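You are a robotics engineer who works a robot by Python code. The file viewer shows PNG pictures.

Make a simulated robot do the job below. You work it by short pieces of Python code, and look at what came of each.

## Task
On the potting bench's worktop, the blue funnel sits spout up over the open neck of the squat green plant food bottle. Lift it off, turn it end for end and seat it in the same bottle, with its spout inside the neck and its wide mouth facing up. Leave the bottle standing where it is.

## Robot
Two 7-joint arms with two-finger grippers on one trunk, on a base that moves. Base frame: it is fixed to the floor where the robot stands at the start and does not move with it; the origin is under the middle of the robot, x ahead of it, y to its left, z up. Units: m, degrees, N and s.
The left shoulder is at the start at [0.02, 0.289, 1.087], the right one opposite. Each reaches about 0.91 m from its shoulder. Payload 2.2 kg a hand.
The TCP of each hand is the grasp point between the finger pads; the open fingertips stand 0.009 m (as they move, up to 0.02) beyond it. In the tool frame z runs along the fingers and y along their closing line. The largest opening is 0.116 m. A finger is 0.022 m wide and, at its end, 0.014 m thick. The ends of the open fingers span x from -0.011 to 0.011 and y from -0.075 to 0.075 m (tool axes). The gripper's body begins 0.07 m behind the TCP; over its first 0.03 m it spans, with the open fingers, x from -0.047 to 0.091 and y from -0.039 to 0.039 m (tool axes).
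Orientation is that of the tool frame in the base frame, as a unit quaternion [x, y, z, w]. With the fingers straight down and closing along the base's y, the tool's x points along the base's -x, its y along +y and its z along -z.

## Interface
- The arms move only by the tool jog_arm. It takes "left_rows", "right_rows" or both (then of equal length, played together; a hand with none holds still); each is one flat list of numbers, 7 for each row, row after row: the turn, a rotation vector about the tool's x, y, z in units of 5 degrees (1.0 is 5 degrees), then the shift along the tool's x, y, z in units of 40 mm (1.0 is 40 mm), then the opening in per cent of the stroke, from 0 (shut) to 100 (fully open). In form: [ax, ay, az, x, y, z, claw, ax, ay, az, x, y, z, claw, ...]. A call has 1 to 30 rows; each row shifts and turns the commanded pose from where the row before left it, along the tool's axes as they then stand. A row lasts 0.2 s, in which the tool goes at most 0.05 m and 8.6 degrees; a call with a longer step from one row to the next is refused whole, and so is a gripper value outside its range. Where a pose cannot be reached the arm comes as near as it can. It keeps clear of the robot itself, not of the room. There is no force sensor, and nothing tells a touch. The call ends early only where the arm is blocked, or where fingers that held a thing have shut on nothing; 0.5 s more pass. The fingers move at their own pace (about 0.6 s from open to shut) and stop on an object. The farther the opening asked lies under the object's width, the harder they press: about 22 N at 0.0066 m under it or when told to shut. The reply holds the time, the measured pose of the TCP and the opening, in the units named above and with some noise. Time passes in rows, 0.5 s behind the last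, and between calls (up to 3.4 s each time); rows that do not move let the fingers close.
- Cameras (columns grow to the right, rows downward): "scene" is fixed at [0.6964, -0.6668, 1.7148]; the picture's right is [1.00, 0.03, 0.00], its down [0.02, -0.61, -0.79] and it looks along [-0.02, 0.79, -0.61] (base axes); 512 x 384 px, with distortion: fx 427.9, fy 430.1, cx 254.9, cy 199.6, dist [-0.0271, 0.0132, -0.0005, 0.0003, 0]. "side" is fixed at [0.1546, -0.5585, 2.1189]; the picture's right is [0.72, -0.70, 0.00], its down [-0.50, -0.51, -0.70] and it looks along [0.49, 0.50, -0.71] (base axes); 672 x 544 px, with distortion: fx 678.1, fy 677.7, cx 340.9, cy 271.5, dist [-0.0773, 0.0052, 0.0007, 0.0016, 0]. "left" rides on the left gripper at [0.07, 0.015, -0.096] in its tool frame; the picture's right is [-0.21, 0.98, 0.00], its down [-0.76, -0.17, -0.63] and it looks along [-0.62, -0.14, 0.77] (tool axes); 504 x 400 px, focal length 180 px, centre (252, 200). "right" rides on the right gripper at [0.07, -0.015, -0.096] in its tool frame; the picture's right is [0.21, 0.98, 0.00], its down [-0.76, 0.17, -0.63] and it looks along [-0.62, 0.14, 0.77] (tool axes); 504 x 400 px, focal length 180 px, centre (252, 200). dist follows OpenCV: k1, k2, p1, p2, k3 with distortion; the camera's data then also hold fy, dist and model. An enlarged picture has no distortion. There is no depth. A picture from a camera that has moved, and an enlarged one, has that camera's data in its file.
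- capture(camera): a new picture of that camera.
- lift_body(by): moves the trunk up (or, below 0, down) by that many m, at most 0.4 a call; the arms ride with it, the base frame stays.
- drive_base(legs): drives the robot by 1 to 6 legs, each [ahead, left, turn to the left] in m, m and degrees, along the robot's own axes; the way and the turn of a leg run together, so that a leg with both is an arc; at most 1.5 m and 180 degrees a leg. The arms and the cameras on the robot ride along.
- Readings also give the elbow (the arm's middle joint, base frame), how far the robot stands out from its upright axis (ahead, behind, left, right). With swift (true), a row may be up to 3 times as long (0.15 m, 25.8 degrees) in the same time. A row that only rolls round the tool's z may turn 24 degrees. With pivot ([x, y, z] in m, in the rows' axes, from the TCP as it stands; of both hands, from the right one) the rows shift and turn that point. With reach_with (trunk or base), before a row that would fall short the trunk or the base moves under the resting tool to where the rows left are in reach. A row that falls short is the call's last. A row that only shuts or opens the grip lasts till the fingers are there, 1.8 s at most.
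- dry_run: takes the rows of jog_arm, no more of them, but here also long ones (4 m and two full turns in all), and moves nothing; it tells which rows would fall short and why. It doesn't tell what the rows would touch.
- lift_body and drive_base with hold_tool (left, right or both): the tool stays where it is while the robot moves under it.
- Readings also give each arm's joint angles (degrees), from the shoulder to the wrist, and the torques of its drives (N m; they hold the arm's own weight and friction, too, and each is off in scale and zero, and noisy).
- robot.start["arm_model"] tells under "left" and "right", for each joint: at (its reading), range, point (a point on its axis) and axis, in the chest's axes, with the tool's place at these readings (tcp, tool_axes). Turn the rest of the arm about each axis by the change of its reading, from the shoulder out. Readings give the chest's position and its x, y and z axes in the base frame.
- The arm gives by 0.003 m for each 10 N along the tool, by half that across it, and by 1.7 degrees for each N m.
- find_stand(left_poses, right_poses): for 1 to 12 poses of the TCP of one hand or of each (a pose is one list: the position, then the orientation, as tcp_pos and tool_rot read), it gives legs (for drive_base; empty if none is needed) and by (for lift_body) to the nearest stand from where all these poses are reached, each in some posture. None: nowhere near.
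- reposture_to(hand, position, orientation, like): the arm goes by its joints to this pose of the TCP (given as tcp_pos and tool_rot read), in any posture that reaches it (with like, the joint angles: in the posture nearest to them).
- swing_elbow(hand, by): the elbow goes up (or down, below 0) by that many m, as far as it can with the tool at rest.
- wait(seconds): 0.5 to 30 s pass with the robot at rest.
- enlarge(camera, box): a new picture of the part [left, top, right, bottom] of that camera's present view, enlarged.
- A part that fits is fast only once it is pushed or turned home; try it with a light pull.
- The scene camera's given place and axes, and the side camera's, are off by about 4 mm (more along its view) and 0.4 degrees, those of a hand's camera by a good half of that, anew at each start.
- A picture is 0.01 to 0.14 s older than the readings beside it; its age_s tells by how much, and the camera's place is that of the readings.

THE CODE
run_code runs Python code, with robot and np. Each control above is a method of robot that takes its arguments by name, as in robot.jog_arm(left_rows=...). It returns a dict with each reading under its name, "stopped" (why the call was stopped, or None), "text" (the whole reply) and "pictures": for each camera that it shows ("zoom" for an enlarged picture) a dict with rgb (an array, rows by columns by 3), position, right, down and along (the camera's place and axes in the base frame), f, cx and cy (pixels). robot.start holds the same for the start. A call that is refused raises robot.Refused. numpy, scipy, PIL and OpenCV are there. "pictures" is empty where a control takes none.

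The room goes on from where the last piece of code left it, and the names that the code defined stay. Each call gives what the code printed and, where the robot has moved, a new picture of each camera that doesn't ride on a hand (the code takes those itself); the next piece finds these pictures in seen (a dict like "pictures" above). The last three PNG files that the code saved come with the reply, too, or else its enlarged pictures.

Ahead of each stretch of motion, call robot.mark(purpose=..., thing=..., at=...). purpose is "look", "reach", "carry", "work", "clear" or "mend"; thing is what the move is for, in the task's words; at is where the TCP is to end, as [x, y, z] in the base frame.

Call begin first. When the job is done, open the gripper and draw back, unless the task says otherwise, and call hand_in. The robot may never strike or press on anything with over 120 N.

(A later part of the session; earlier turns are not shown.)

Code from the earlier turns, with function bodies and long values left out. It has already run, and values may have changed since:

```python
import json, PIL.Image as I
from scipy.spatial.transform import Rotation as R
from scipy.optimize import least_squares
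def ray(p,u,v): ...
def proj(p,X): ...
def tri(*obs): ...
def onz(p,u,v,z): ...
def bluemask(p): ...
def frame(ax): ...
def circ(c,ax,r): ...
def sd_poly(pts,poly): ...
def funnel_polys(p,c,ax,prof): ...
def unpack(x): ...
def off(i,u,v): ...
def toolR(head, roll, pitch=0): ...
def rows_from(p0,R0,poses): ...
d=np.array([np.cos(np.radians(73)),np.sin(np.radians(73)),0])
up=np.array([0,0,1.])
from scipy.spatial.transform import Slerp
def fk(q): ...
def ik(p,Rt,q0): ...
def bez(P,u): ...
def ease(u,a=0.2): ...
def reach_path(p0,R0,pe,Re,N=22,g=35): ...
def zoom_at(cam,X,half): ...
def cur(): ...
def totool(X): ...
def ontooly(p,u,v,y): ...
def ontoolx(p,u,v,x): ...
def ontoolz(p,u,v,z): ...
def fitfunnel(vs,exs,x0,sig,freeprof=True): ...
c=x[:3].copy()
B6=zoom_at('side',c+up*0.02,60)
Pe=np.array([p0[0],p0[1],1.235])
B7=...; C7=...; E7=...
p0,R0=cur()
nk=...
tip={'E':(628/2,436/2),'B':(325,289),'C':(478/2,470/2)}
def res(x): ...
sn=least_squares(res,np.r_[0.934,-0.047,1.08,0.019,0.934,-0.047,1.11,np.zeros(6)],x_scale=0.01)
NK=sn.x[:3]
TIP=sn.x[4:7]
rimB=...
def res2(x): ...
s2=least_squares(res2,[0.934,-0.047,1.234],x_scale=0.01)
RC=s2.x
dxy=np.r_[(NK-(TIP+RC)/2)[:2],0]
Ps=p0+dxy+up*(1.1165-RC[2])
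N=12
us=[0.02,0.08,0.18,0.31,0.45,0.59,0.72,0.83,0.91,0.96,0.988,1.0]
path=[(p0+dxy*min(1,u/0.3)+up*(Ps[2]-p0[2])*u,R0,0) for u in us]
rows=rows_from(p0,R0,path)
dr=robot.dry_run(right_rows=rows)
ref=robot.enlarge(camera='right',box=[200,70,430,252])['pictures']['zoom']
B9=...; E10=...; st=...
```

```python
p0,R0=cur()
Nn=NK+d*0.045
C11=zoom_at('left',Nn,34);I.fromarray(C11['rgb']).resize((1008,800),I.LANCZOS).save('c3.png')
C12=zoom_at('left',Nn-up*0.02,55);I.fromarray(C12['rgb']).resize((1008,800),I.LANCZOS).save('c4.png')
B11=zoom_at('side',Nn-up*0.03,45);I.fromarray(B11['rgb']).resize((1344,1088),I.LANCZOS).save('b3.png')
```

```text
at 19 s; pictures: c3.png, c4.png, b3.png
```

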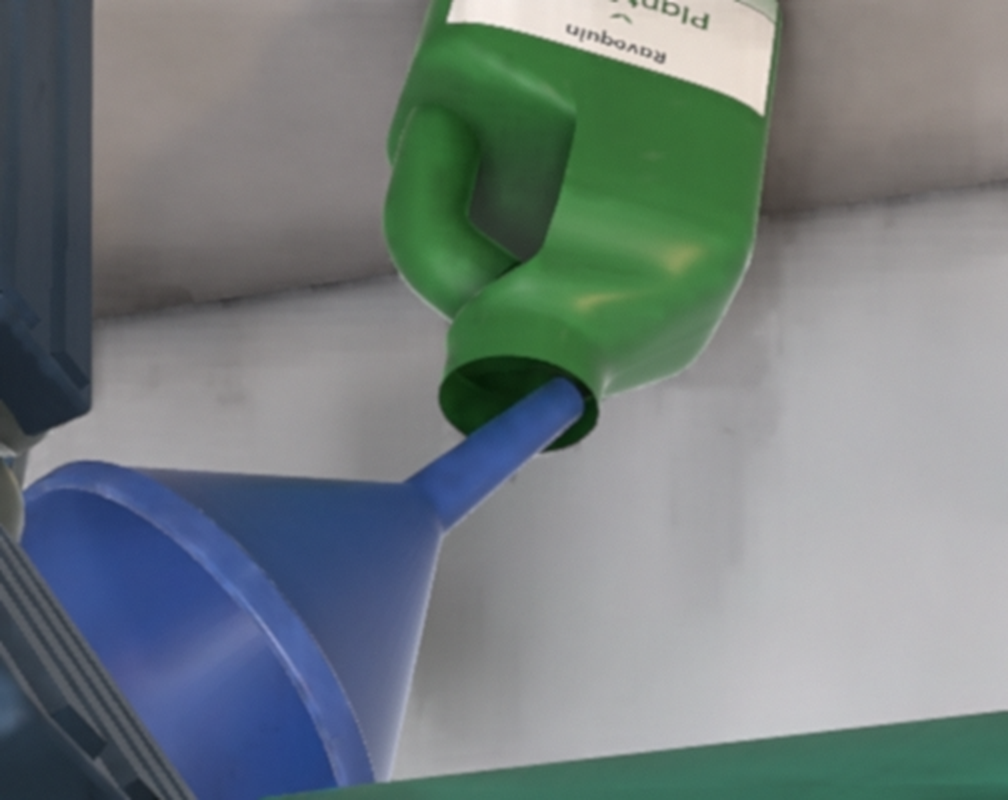

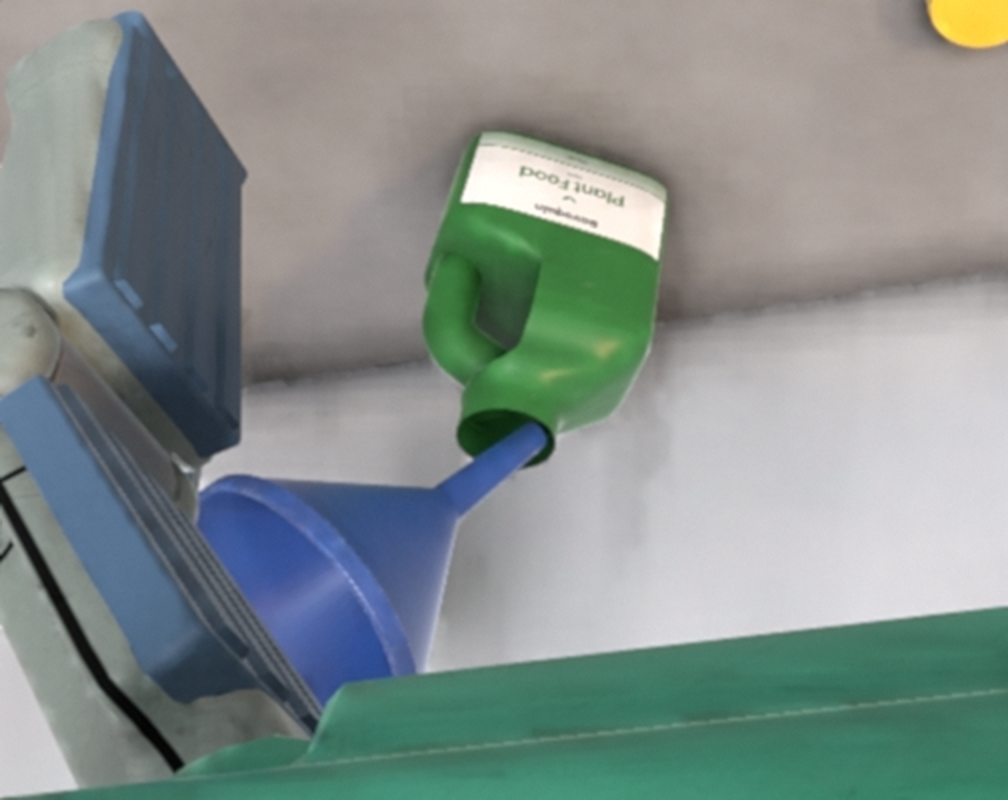

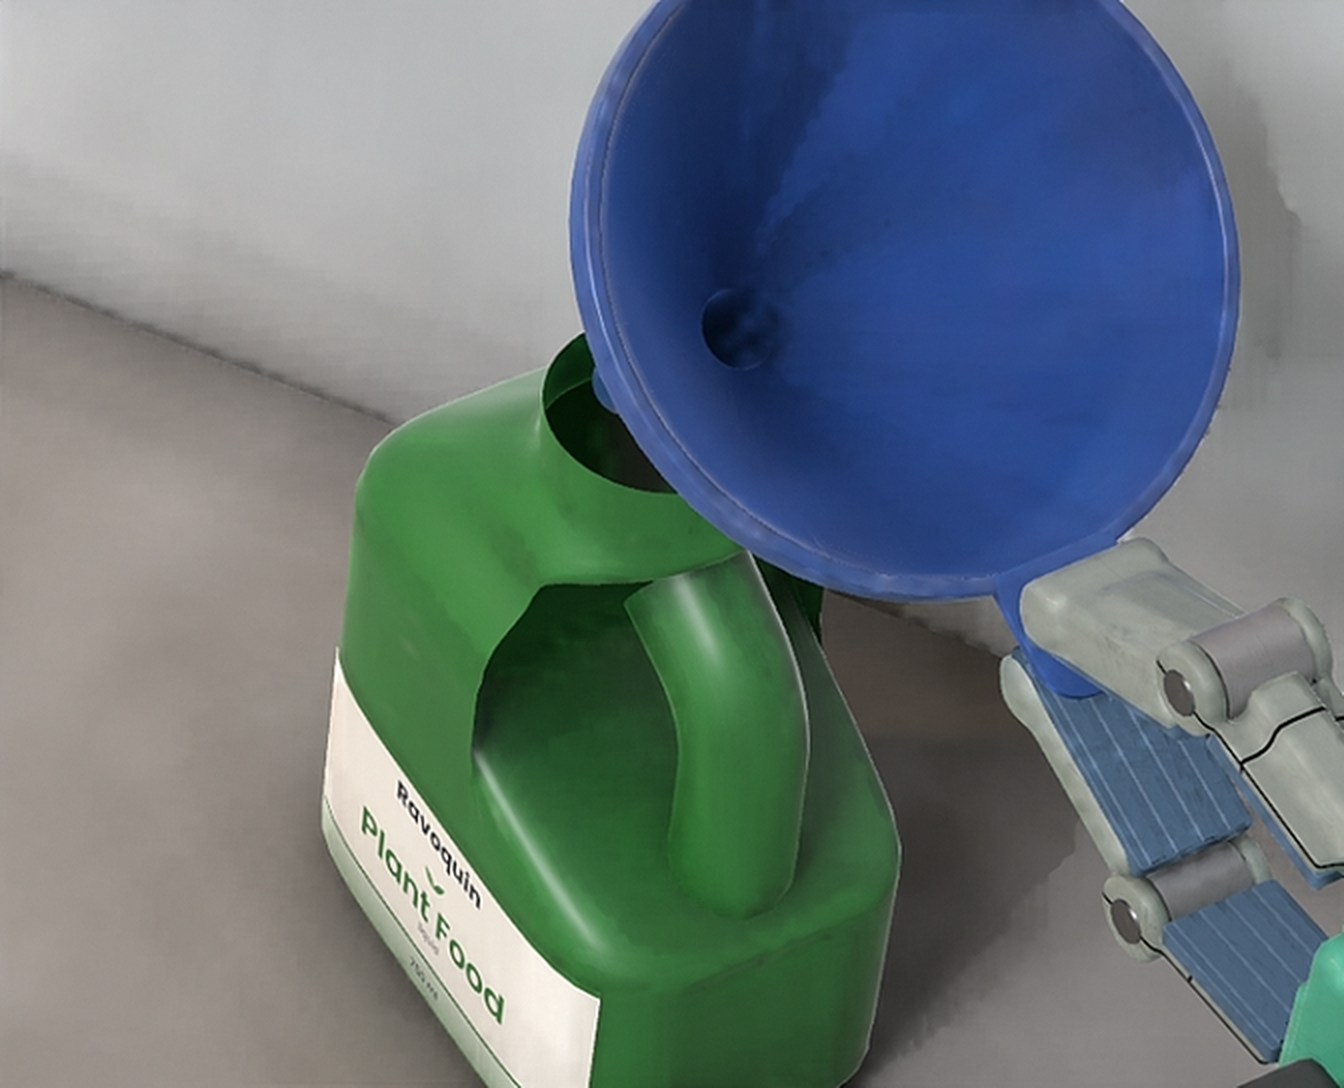

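```python
OFF={'E':sn.x[7:9],'B':sn.x[9:11],'C':sn.x[11:13]}
def cor(k,p,uv,X=None):
    X=NK if X is None else X
    sc=p['f']/np.linalg.norm(X-p['position']);return np.array(uv,float)-OFF[k]*sc
def neckfit(obs,x0):
    def res(x):
        r=[]
        for k,p,P in obs:
            sc=p['f']/np.linalg.norm(x[:3]-p['position'])
            r.append(sd_poly(cor(k,p,P,x[:3]),proj(p,circ(x[:3],[x[4],x[5],1],x[3])))/sc/0.0004)
        return np.concatenate(r)
    s_=least_squares(res,np.r_[x0,0.021,0,0],x_scale=0.01);return s_.x,np.abs(s_.fun).max()
x,e=neckfit([('E',E10,np.array([(395,120),(435,40),(500,10),(508,70),(495,180),(462,280),(420,365),(370,408),(344,355),(350,262)])/2),
 ('B',B11,np.array([(583,334),(552,362),(542,400),(560,447),(610,481),(670,493)])/2),
 ('C',C11,np.array([(439,397),(455,368),(505,355),(565,372),(598,412),(585,440),(548,451),(465,433)])/2)],Nn)
print(x,e,x[:3]-NK,np.linalg.norm((x[:3]-NK)[:2]));NK2=x[:3]
T2,e=tri((E10,*cor('E',E10,(474/2,180/2))),(C11,*cor('C',C11,(568/2,396/2))));print('tip',T2,e,T2-NK2)
S2,e=tri((E10,*cor('E',E10,(120/2,193/2))),(C11,*cor('C',C11,(425/2,505/2))),(B11,*cor('B',B11,(740/2,328/2))));print('spoutbase',S2,e)
a=(S2-T2);print(np.linalg.norm(a),a/np.linalg.norm(a),np.degrees(np.arccos(a[2]/np.linalg.norm(a))))
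# label corners before / after in side camera
for nm,p,uvs in (('before',B6,[(315,461),(212,322)]),('after',B9,[(261,412),(171,288)])):
    P=[onz(p,*cor('B',p,uv),0.96) for uv in uvs];print(nm,P,np.degrees(np.arctan2(*(P[1]-P[0])[[1,0]])))
im=E7['rgb'][160:300,330:470];I.fromarray(im).resize((980,980),I.LANCZOS).save('n1.png')
im=B7['rgb'][290:410,265:385];I.fromarray(im).resize((960,960),I.LANCZOS).save('n2.png')
```

```text
[ 0.9528 -0.0034  1.0597  0.0211 -0.0047 -0.0081] 4.4236926280072195 [ 0.015   0.0455 -0.0006] 0.04790454762621385
tip [0.9571 0.0081 1.052 ] [0.0015260558721375314, 0.0015260558721375277] [ 0.0043  0.0115 -0.0077]
spoutbase [ 0.948  -0.0198  1.0946] [0.0006815954896645268, 0.0009176633502794914, 0.00027765037127852577]
0.05175904605883822 [-0.1767 -0.5388  0.8237] 34.54676762966358
before [array([ 0.8968, -0.0815,  0.96  ]), array([0.925 , 0.0076, 0.96  ])] 72.40428549785076
after [array([ 0.9089, -0.0368,  0.96  ]), array([0.938 , 0.0521, 0.96  ])] 71.89729618142282
at 19 s; pictures: n1.png, n2.png
```

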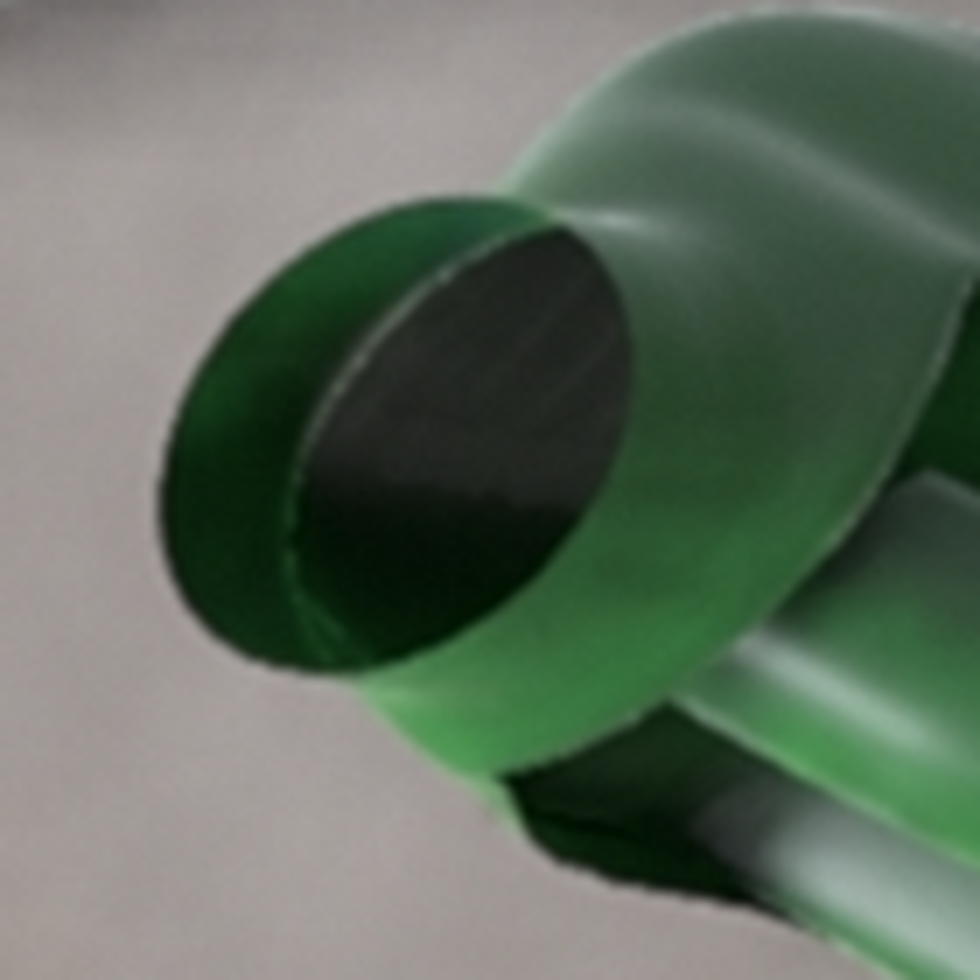

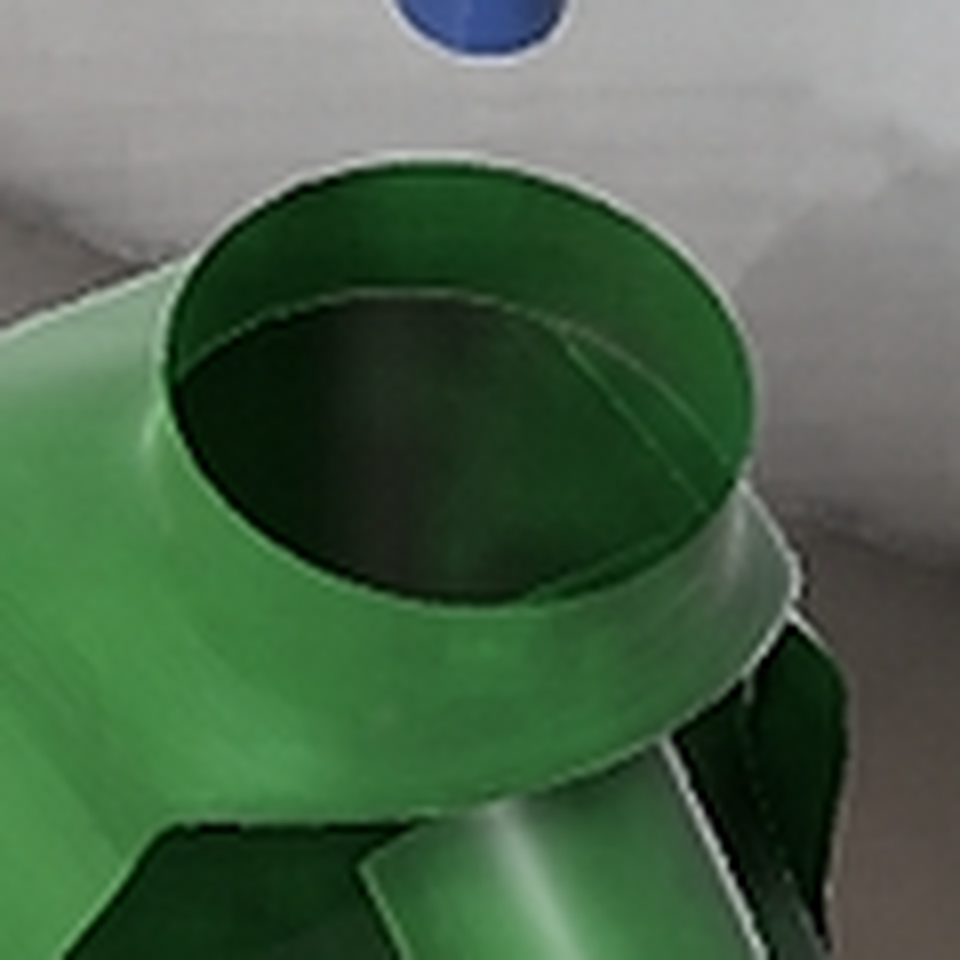

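```python
def look3(Xn,save=True):
    e=robot.enlarge(camera='right',box=[200,70,430,252])['pictures']['zoom']
    c_=zoom_at('left',Xn,34);b_=zoom_at('side',Xn,60)
    if save:
        I.fromarray(e['rgb']).resize((1008,800),I.LANCZOS).save('e3.png')
        I.fromarray(c_['rgb']).resize((1008,800),I.LANCZOS).save('c3.png')
        I.fromarray(b_['rgb']).save('b3.png')
    return e,c_,b_
def brief(): print(st['stopped'],st['right_tcp_pos'],st['right_tool_rot'],st['right_width'],st['right_joint angles'],st['right_joint torques'],st['right_elbow'])
def line(dv,N,g=0,Re=None):
    global st
    p0,R0=cur();Re=R0 if Re is None else Re;sl=Slerp([0,1],R.concatenate([R0,Re]))
    st=robot.jog_arm(right_rows=rows_from(p0,R0,[(p0+np.array(dv)*ease(i/N,0.3),sl(ease(i/N,0.3)),g) for i in range(1,N+1)]));brief()
p0,R0=cur()
robot.mark(purpose="mend",thing="blue funnel",at=[float(v) for v in p0+up*0.016])
line(up*0.016,4)
e1,c1,b1=look3(Nn)
```

```text
None [0.917, -0.1222, 1.1351] [-0.694, 0.105, -0.105, 0.705] 0.0041 [85.1, 29.5, 109.7, 60.7, -34.7, -28.9, -154.5] [23.9, 1.59, 7.97, 1.33, 0.12, 0.29, 0.08] [0.6032, -0.5379, 1.0691]
at 20 s; pictures: scene, side, e3.png, c3.png, b3.png
```

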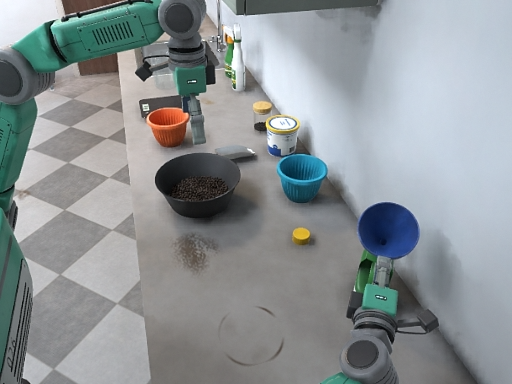

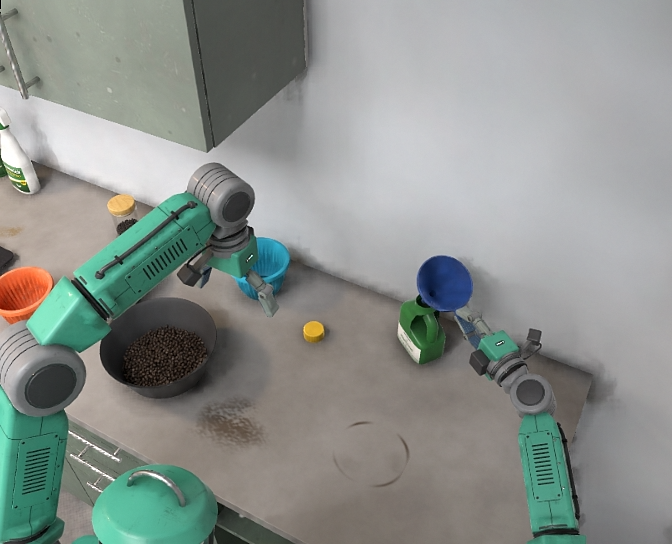

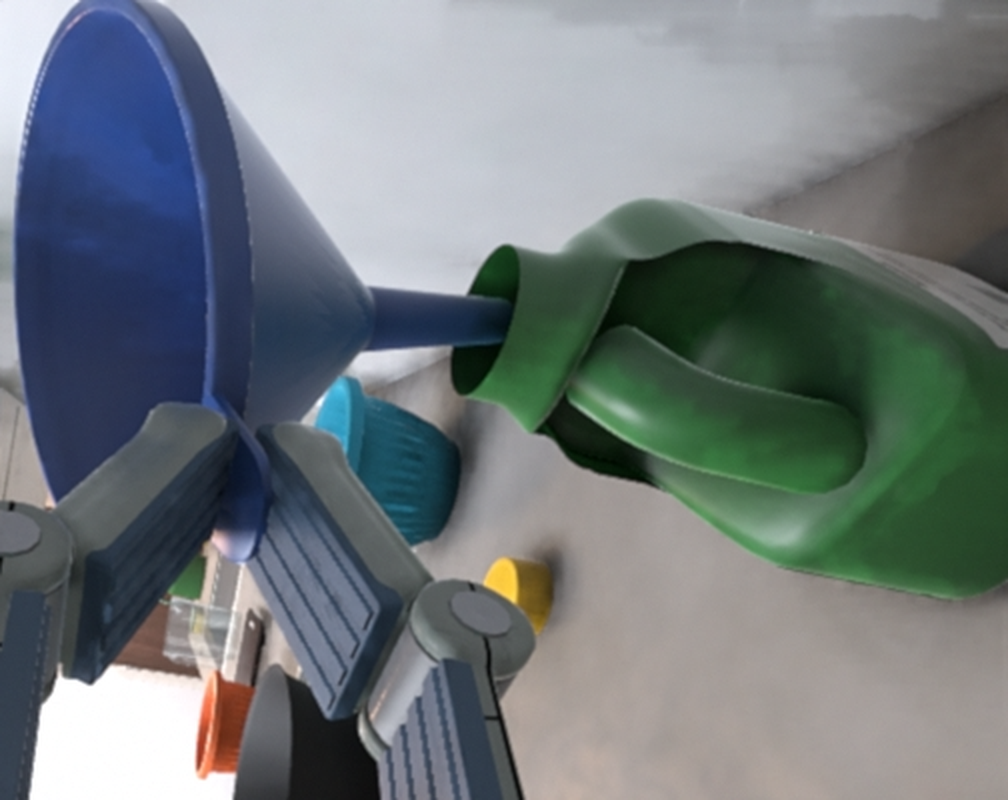

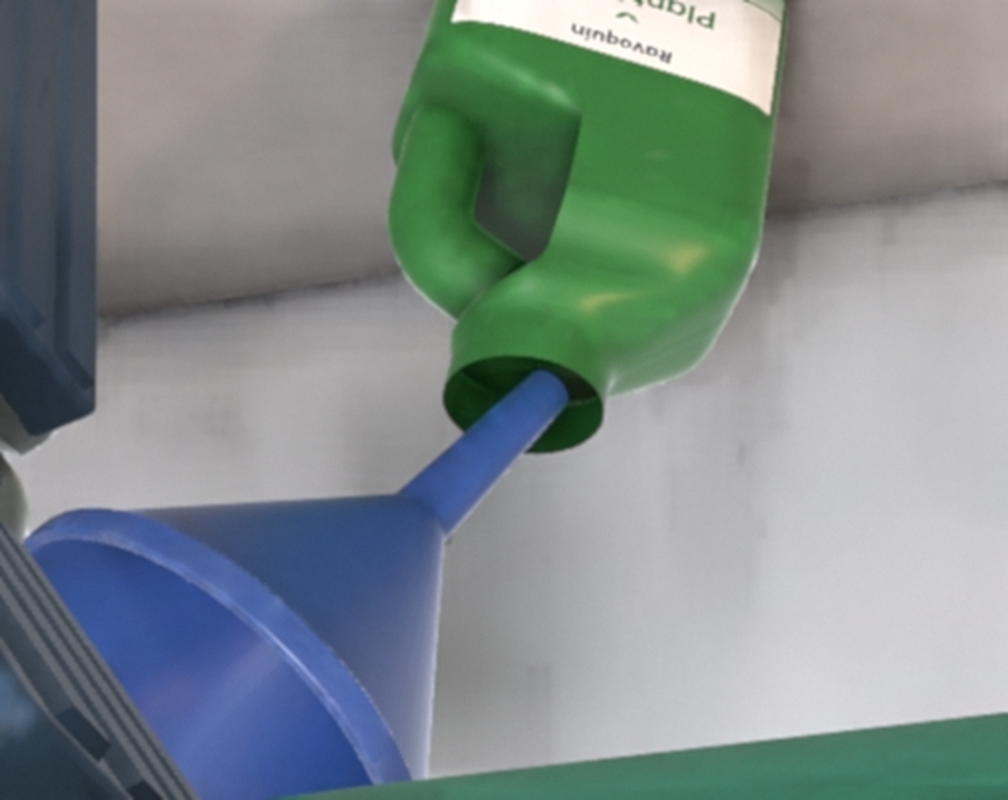

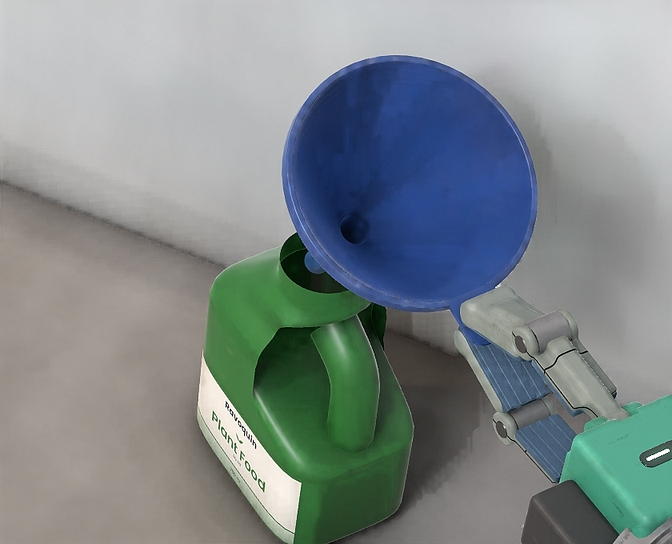

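```python
lat=np.array([d[1],-d[0],0])
def rel(X,N_): v=X-N_;return np.array([v@d,v@lat,v[2]])
T3,e=tri((b1,*cor('B',b1,(315,264))),(c1,*cor('C',c1,(551/2,388/2))),(e1,*cor('E',e1,(512/2,322/2))));print('tip',T3,e,rel(T3,NK2))
S3,e=tri((e1,*cor('E',e1,(369/2,319/2))),(c1,*cor('C',c1,(423/2,512/2))),(b1,*cor('B',b1,(355,228))));print('spoutbase',S3,e)
a=S3-T3;print(np.linalg.norm(a),np.degrees(np.arccos(a[2]/np.linalg.norm(a))))
p0,R0=cur()
robot.mark(purpose="mend",thing="blue funnel",at=[float(v) for v in p0-d*0.008+up*0.003])
line(-d*0.008+up*0.003,4)
e1,c1,b1=look3(Nn)
```

```text
tip [0.9544 0.0025 1.0504] [0.0011231265472598955, 0.0025511366759165747, 0.0016896069116654805] [ 0.0061 -0.0002 -0.0092]
spoutbase [ 0.9476 -0.0205  1.0969] [0.001104417739577206, 0.0007638475063039823, 0.0003451696982656967]
0.05226142354818024 27.264797069512053
None [0.9136, -0.1301, 1.138] [-0.694, 0.105, -0.106, 0.704] 0.0032 [85.5, 31.0, 109.1, 62.6, -34.8, -28.4, -153.6] [23.41, 1.39, 8.95, 1.0, 0.34, 0.14, 0.04] [0.6014, -0.5519, 1.0684]
at 22 s; pictures: scene, side, e3.png, c3.png, b3.png
```

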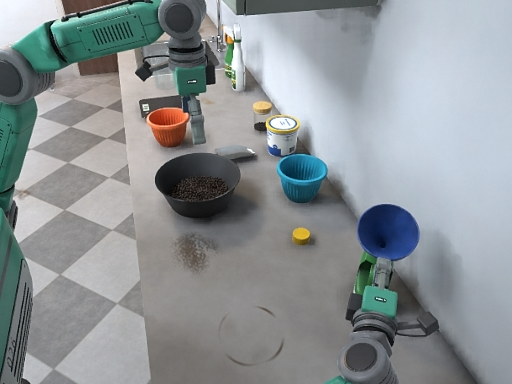

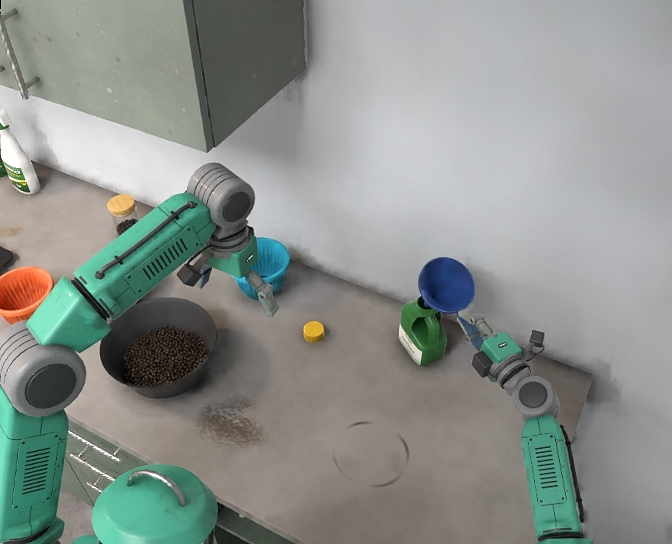

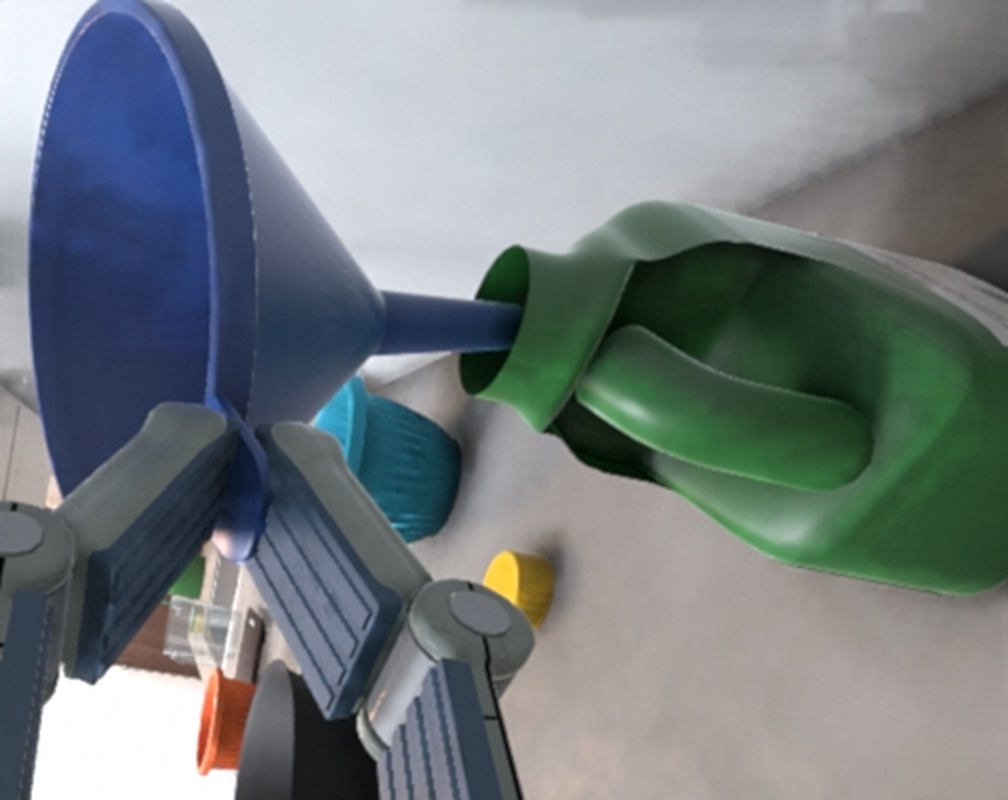

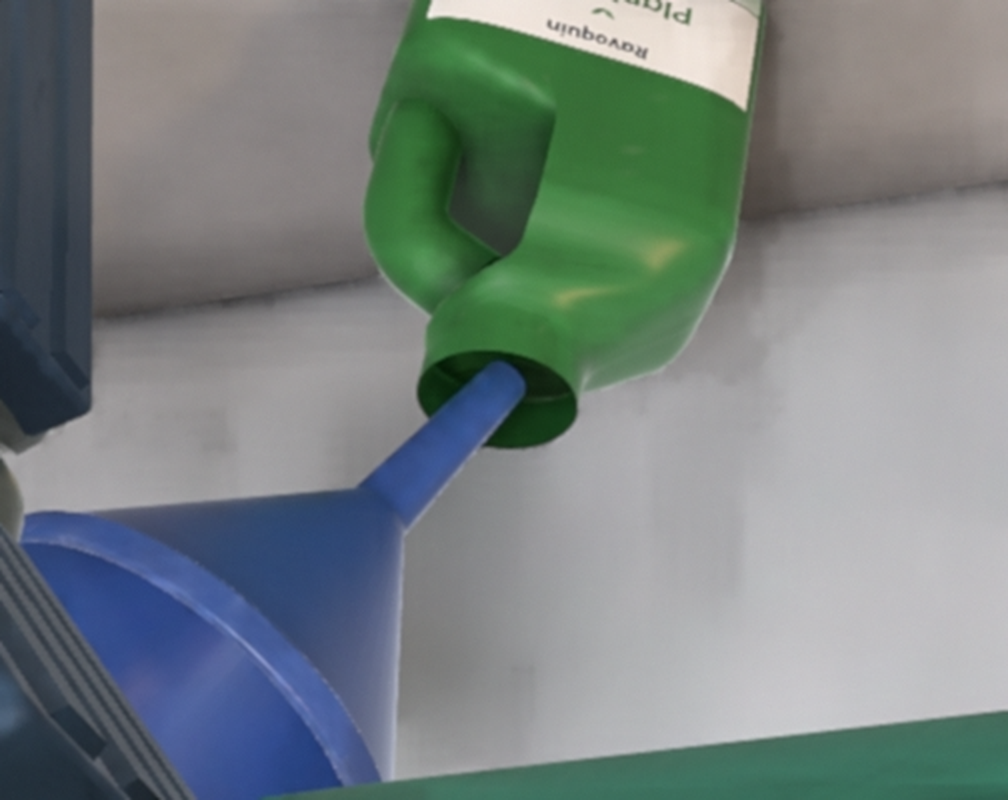

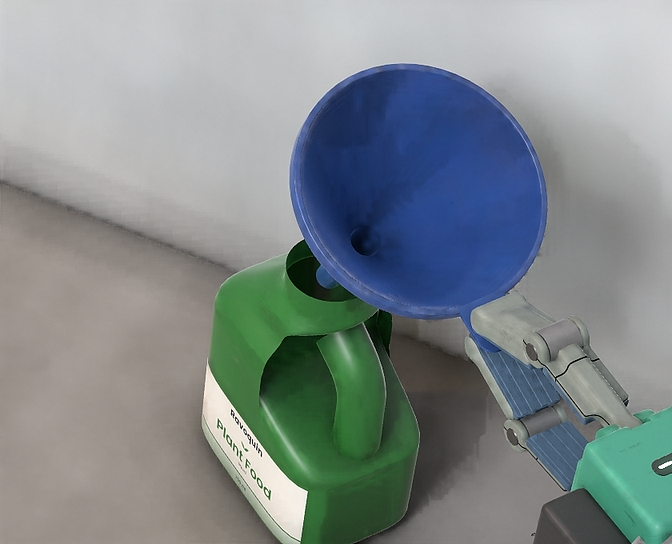

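```python
def neck_from(e,c_,b_,ue,uc,ub):
    obs=[(p,*cor(k,p,uv)) for k,p,uv in (('E',e,ue),('C',c_,uc),('B',b_,ub)) if uv is not None]
    return tri(*obs)
x,e=neckfit([('E',e1,np.array([(476,298),(492,264),(519,246),(529,272),(522,320),(502,370),(474,396),(460,368)])/2),
 ('B',b1,np.array([(303,240),(290,250),(286,266),(296,287),(325,301),(350,298)],float)),
 ('C',c1,np.array([(417,391),(434,362),(485,350),(545,368),(578,408),(562,438),(522,448),(428,417)])/2)],Nn)
NK3=x[:3];print(x,e,rel(NK3,NK))
T3,e=neck_from(e1,c1,b1,None,(507/2,379/2),(326,278));print('tip',T3,e,rel(T3,NK3))
S3,e=neck_from(e1,c1,b1,(378/2,323/2),(382/2,508/2),(366,241));print('sb',S3,e,rel(S3,NK3))
a=S3-T3;print(np.linalg.norm(a),np.degrees(np.arccos(a[2]/np.linalg.norm(a))))
dv=np.r_[(NK-NK3)[:2],0]*0.5
p0,R0=cur()
robot.mark(purpose="mend",thing="green plant food bottle",at=[float(v) for v in p0+2*dv])
line(dv,7)
e2,c2,b2=look3(Nn-d*0.02)
```

```text
[ 0.9509 -0.0085  1.0597  0.0209 -0.014  -0.0035] 4.641237825923984 [ 0.0425  0.0007 -0.0006]
tip [ 0.9494 -0.0073  1.0535] [0.0014252233466484142, 0.0014252233466485803] [ 0.0007 -0.0018 -0.0062]
sb [ 0.9448 -0.0291  1.0976] [0.001380209239100925, 0.0013311787230513353, 0.0002375344178363622] [-0.0215  0.0001  0.0379]
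0.049447382468342425 26.78532454926613
None [0.9081, -0.1508, 1.1389] [-0.694, 0.105, -0.106, 0.704] 0.0032 [85.1, 34.5, 109.0, 66.4, -34.5, -28.1, -152.9] [23.47, 2.28, 8.69, 1.09, 0.27, 0.19, 0.13] [0.596, -0.5701, 1.0693]
at 23 s; pictures: scene, side, e3.png, c3.png, b3.png
```

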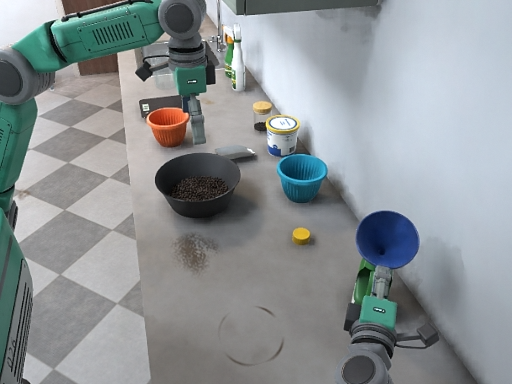

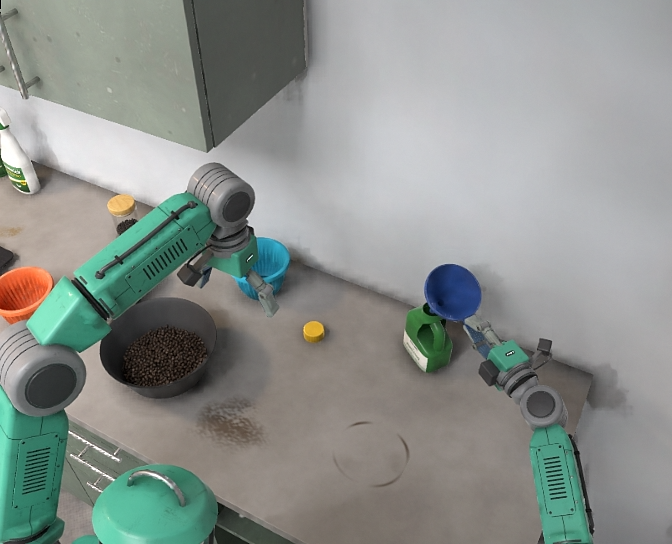

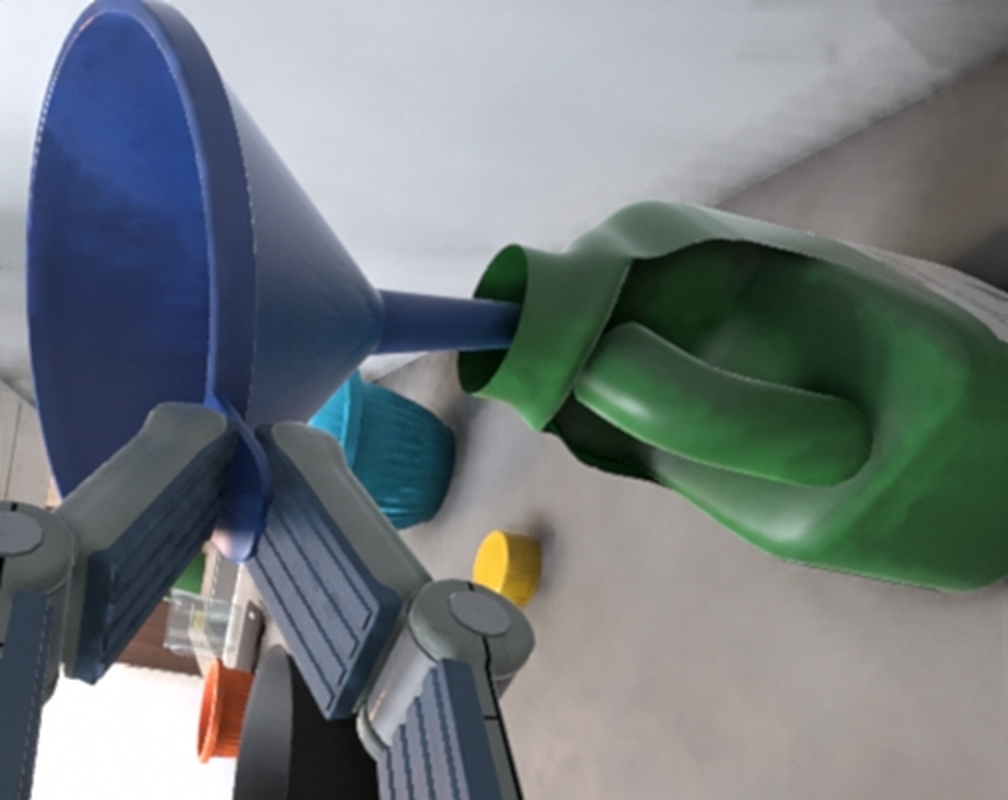

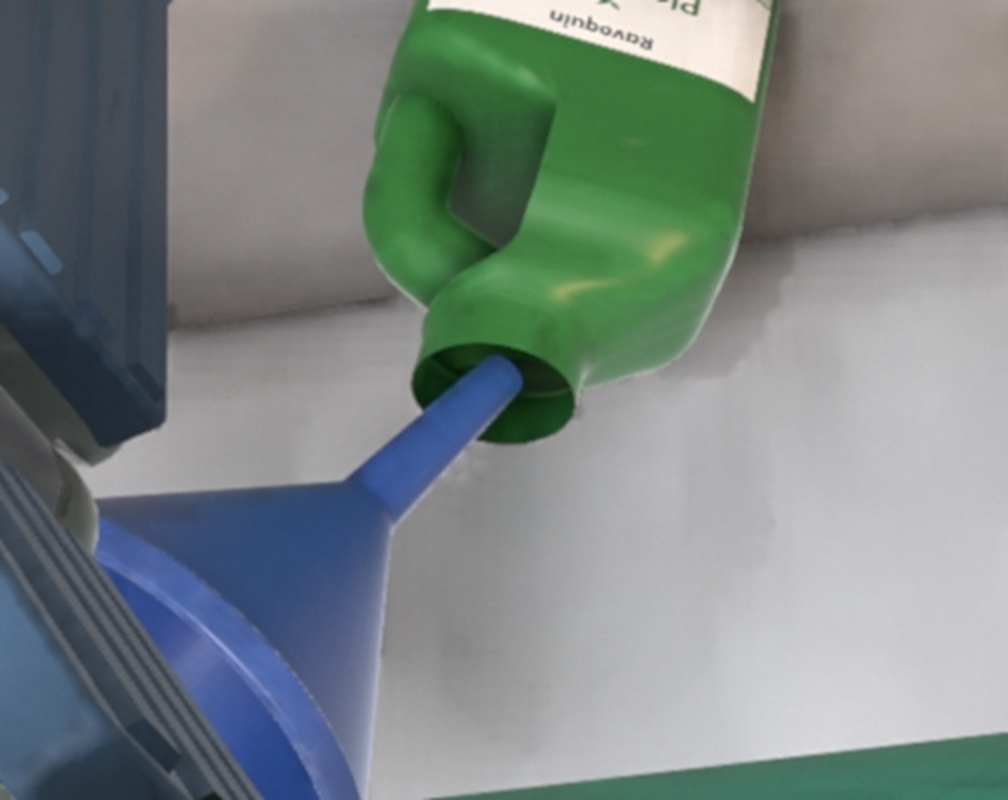

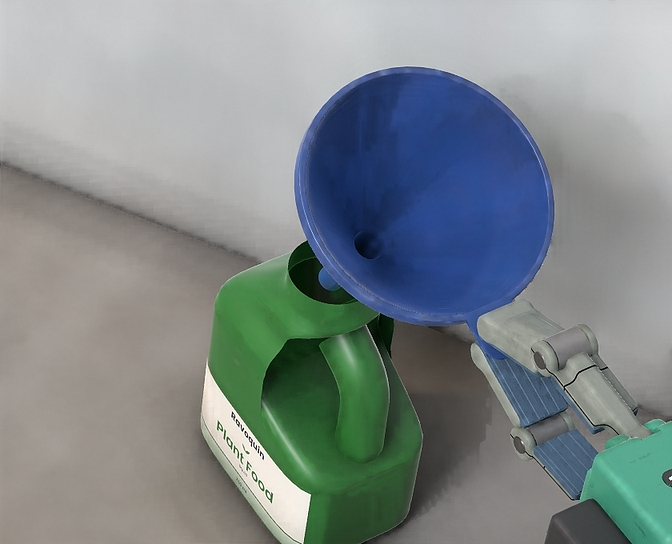

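```python
line(dv,7)
e3,c3,b3=look3(NK)
```

```text
None [0.9018, -0.1701, 1.1393] [-0.693, 0.104, -0.103, 0.706] 0.0033 [84.5, 37.6, 109.5, 69.6, -33.9, -28.2, -152.8] [21.34, 1.98, 8.59, 0.67, 0.12, 0.12, 0.03] [0.5929, -0.5908, 1.0641]
at 25 s; pictures: scene, side, e3.png, c3.png, b3.png
```

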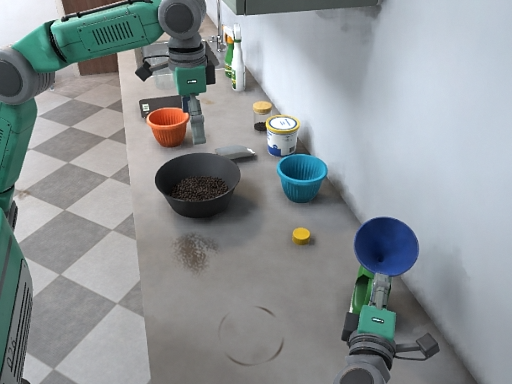

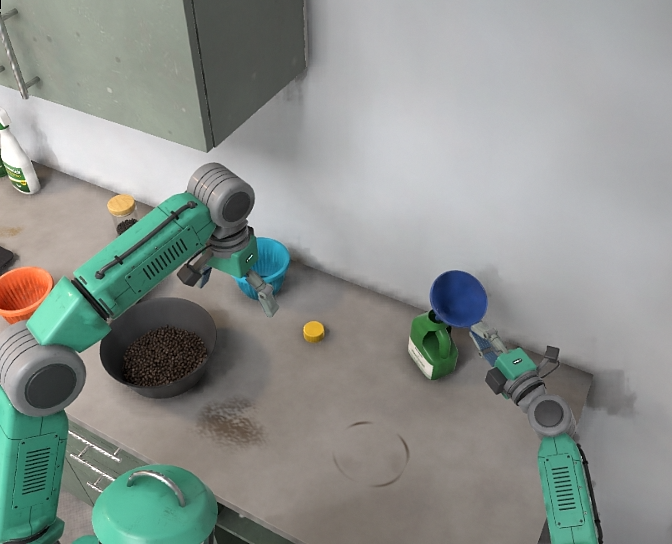

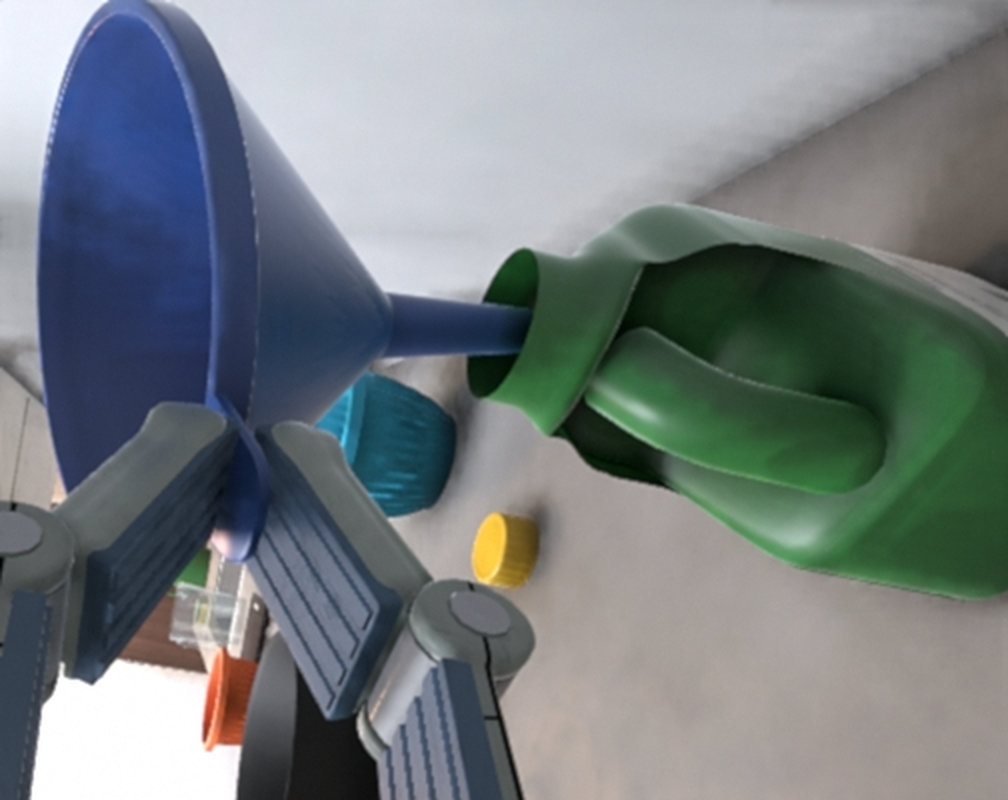

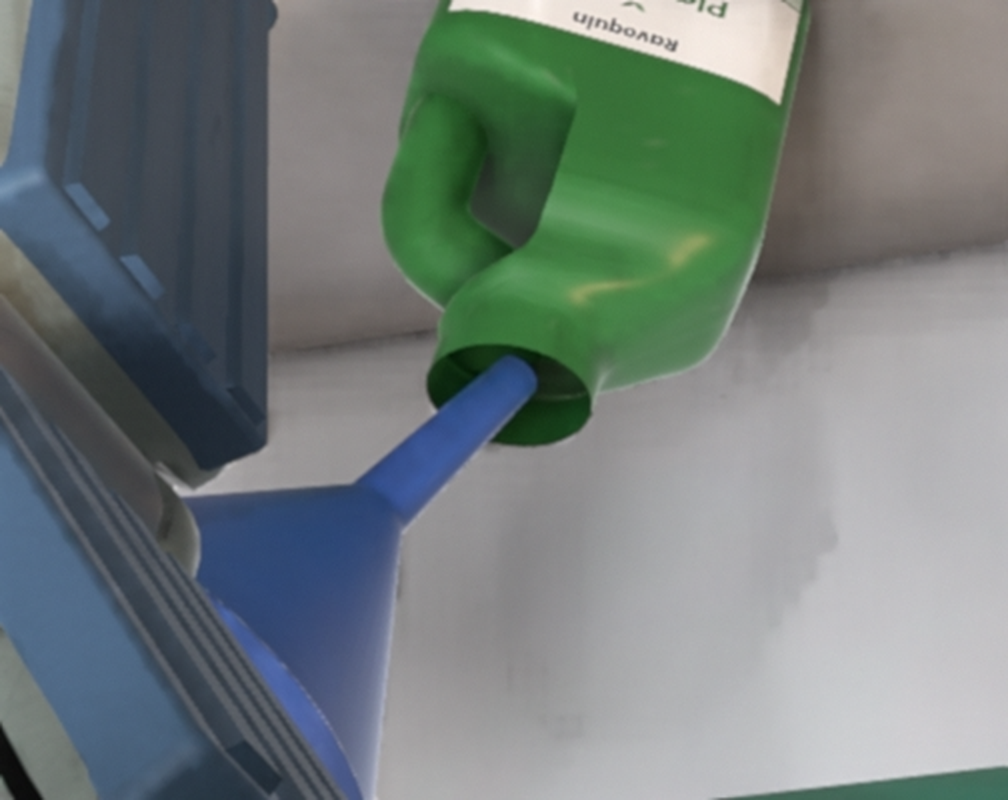

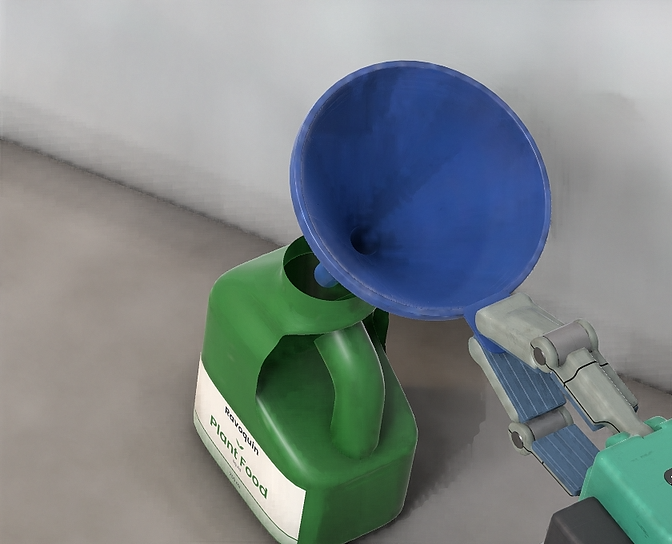

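```python
x,e=neckfit([('E',e3,np.array([(484,300),(500,267),(528,249),(539,276),(532,320),(511,372),(482,399),(468,370)])/2),
 ('B',b3,np.array([(302,236),(288,247),(283,264),(293,285),(322,300),(350,296)],float)),
 ('C',c3,np.array([(426,382),(444,354),(495,344),(558,364),(593,406),(576,435),(532,446),(437,409)])/2)],NK)
NK5=x[:3];print(x,e,rel(NK5,NK))
S5,e=neck_from(e3,c3,b3,(387/2,326/2),(379/2,506/2),(365,241));print('sb',S5,e,rel(S5,NK5))
T5=S5+0.0535*(d*np.sin(np.radians(25))-up*np.cos(np.radians(25)));print(rel(T5,NK5))
def swing(piv,deg,dv,N,g=0):
    global st
    p0,R0=cur();path=[]
    for i in range(1,N+1):
        u=ease(i/N,0.3);Q=R.from_rotvec(-lat*np.radians(deg)*u)
        path.append((piv+Q.apply(p0-piv)+np.array(dv)*u,Q*R0,g))
    rows=rows_from(p0,R0,path);dr=robot.dry_run(right_rows=rows)['text'];print(dr,path[-1][0],path[-1][1].apply([0,0,1]))
    if 'every row is in reach' in dr:
        robot.mark(purpose="mend",thing="blue funnel",at=[float(v) for v in path[-1][0]])
        st=robot.jog_arm(right_rows=rows);brief()
swing(T5,11,d*0.001,6)
e4,c4,b4=look3(NK)
```

```text
[ 0.9375 -0.0498  1.06    0.0209 -0.0027 -0.0052] 4.029173743529556 [-0.001  -0.0001 -0.0002]
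sb [ 0.9313 -0.0704  1.0982] [0.0014576261543582097, 0.0013557316239528668, 0.00030041763190305433] [-0.0215  0.0002  0.0382]
[ 0.0011  0.0002 -0.0103]
every row is in reach [ 0.9078 -0.1506  1.1618] [ 0.2852  0.9427 -0.1731]
None [0.9062, -0.1507, 1.1622] [0.759, -0.113, 0.095, -0.634] 0.0032 [97.5, 33.7, 96.6, 63.0, -39.6, -34.1, -139.5] [21.43, 0.55, 6.94, -0.33, -0.15, -0.1, 0.1] [0.5966, -0.5661, 1.1317]
at 27 s; pictures: scene, side, e3.png, c3.png, b3.png
```

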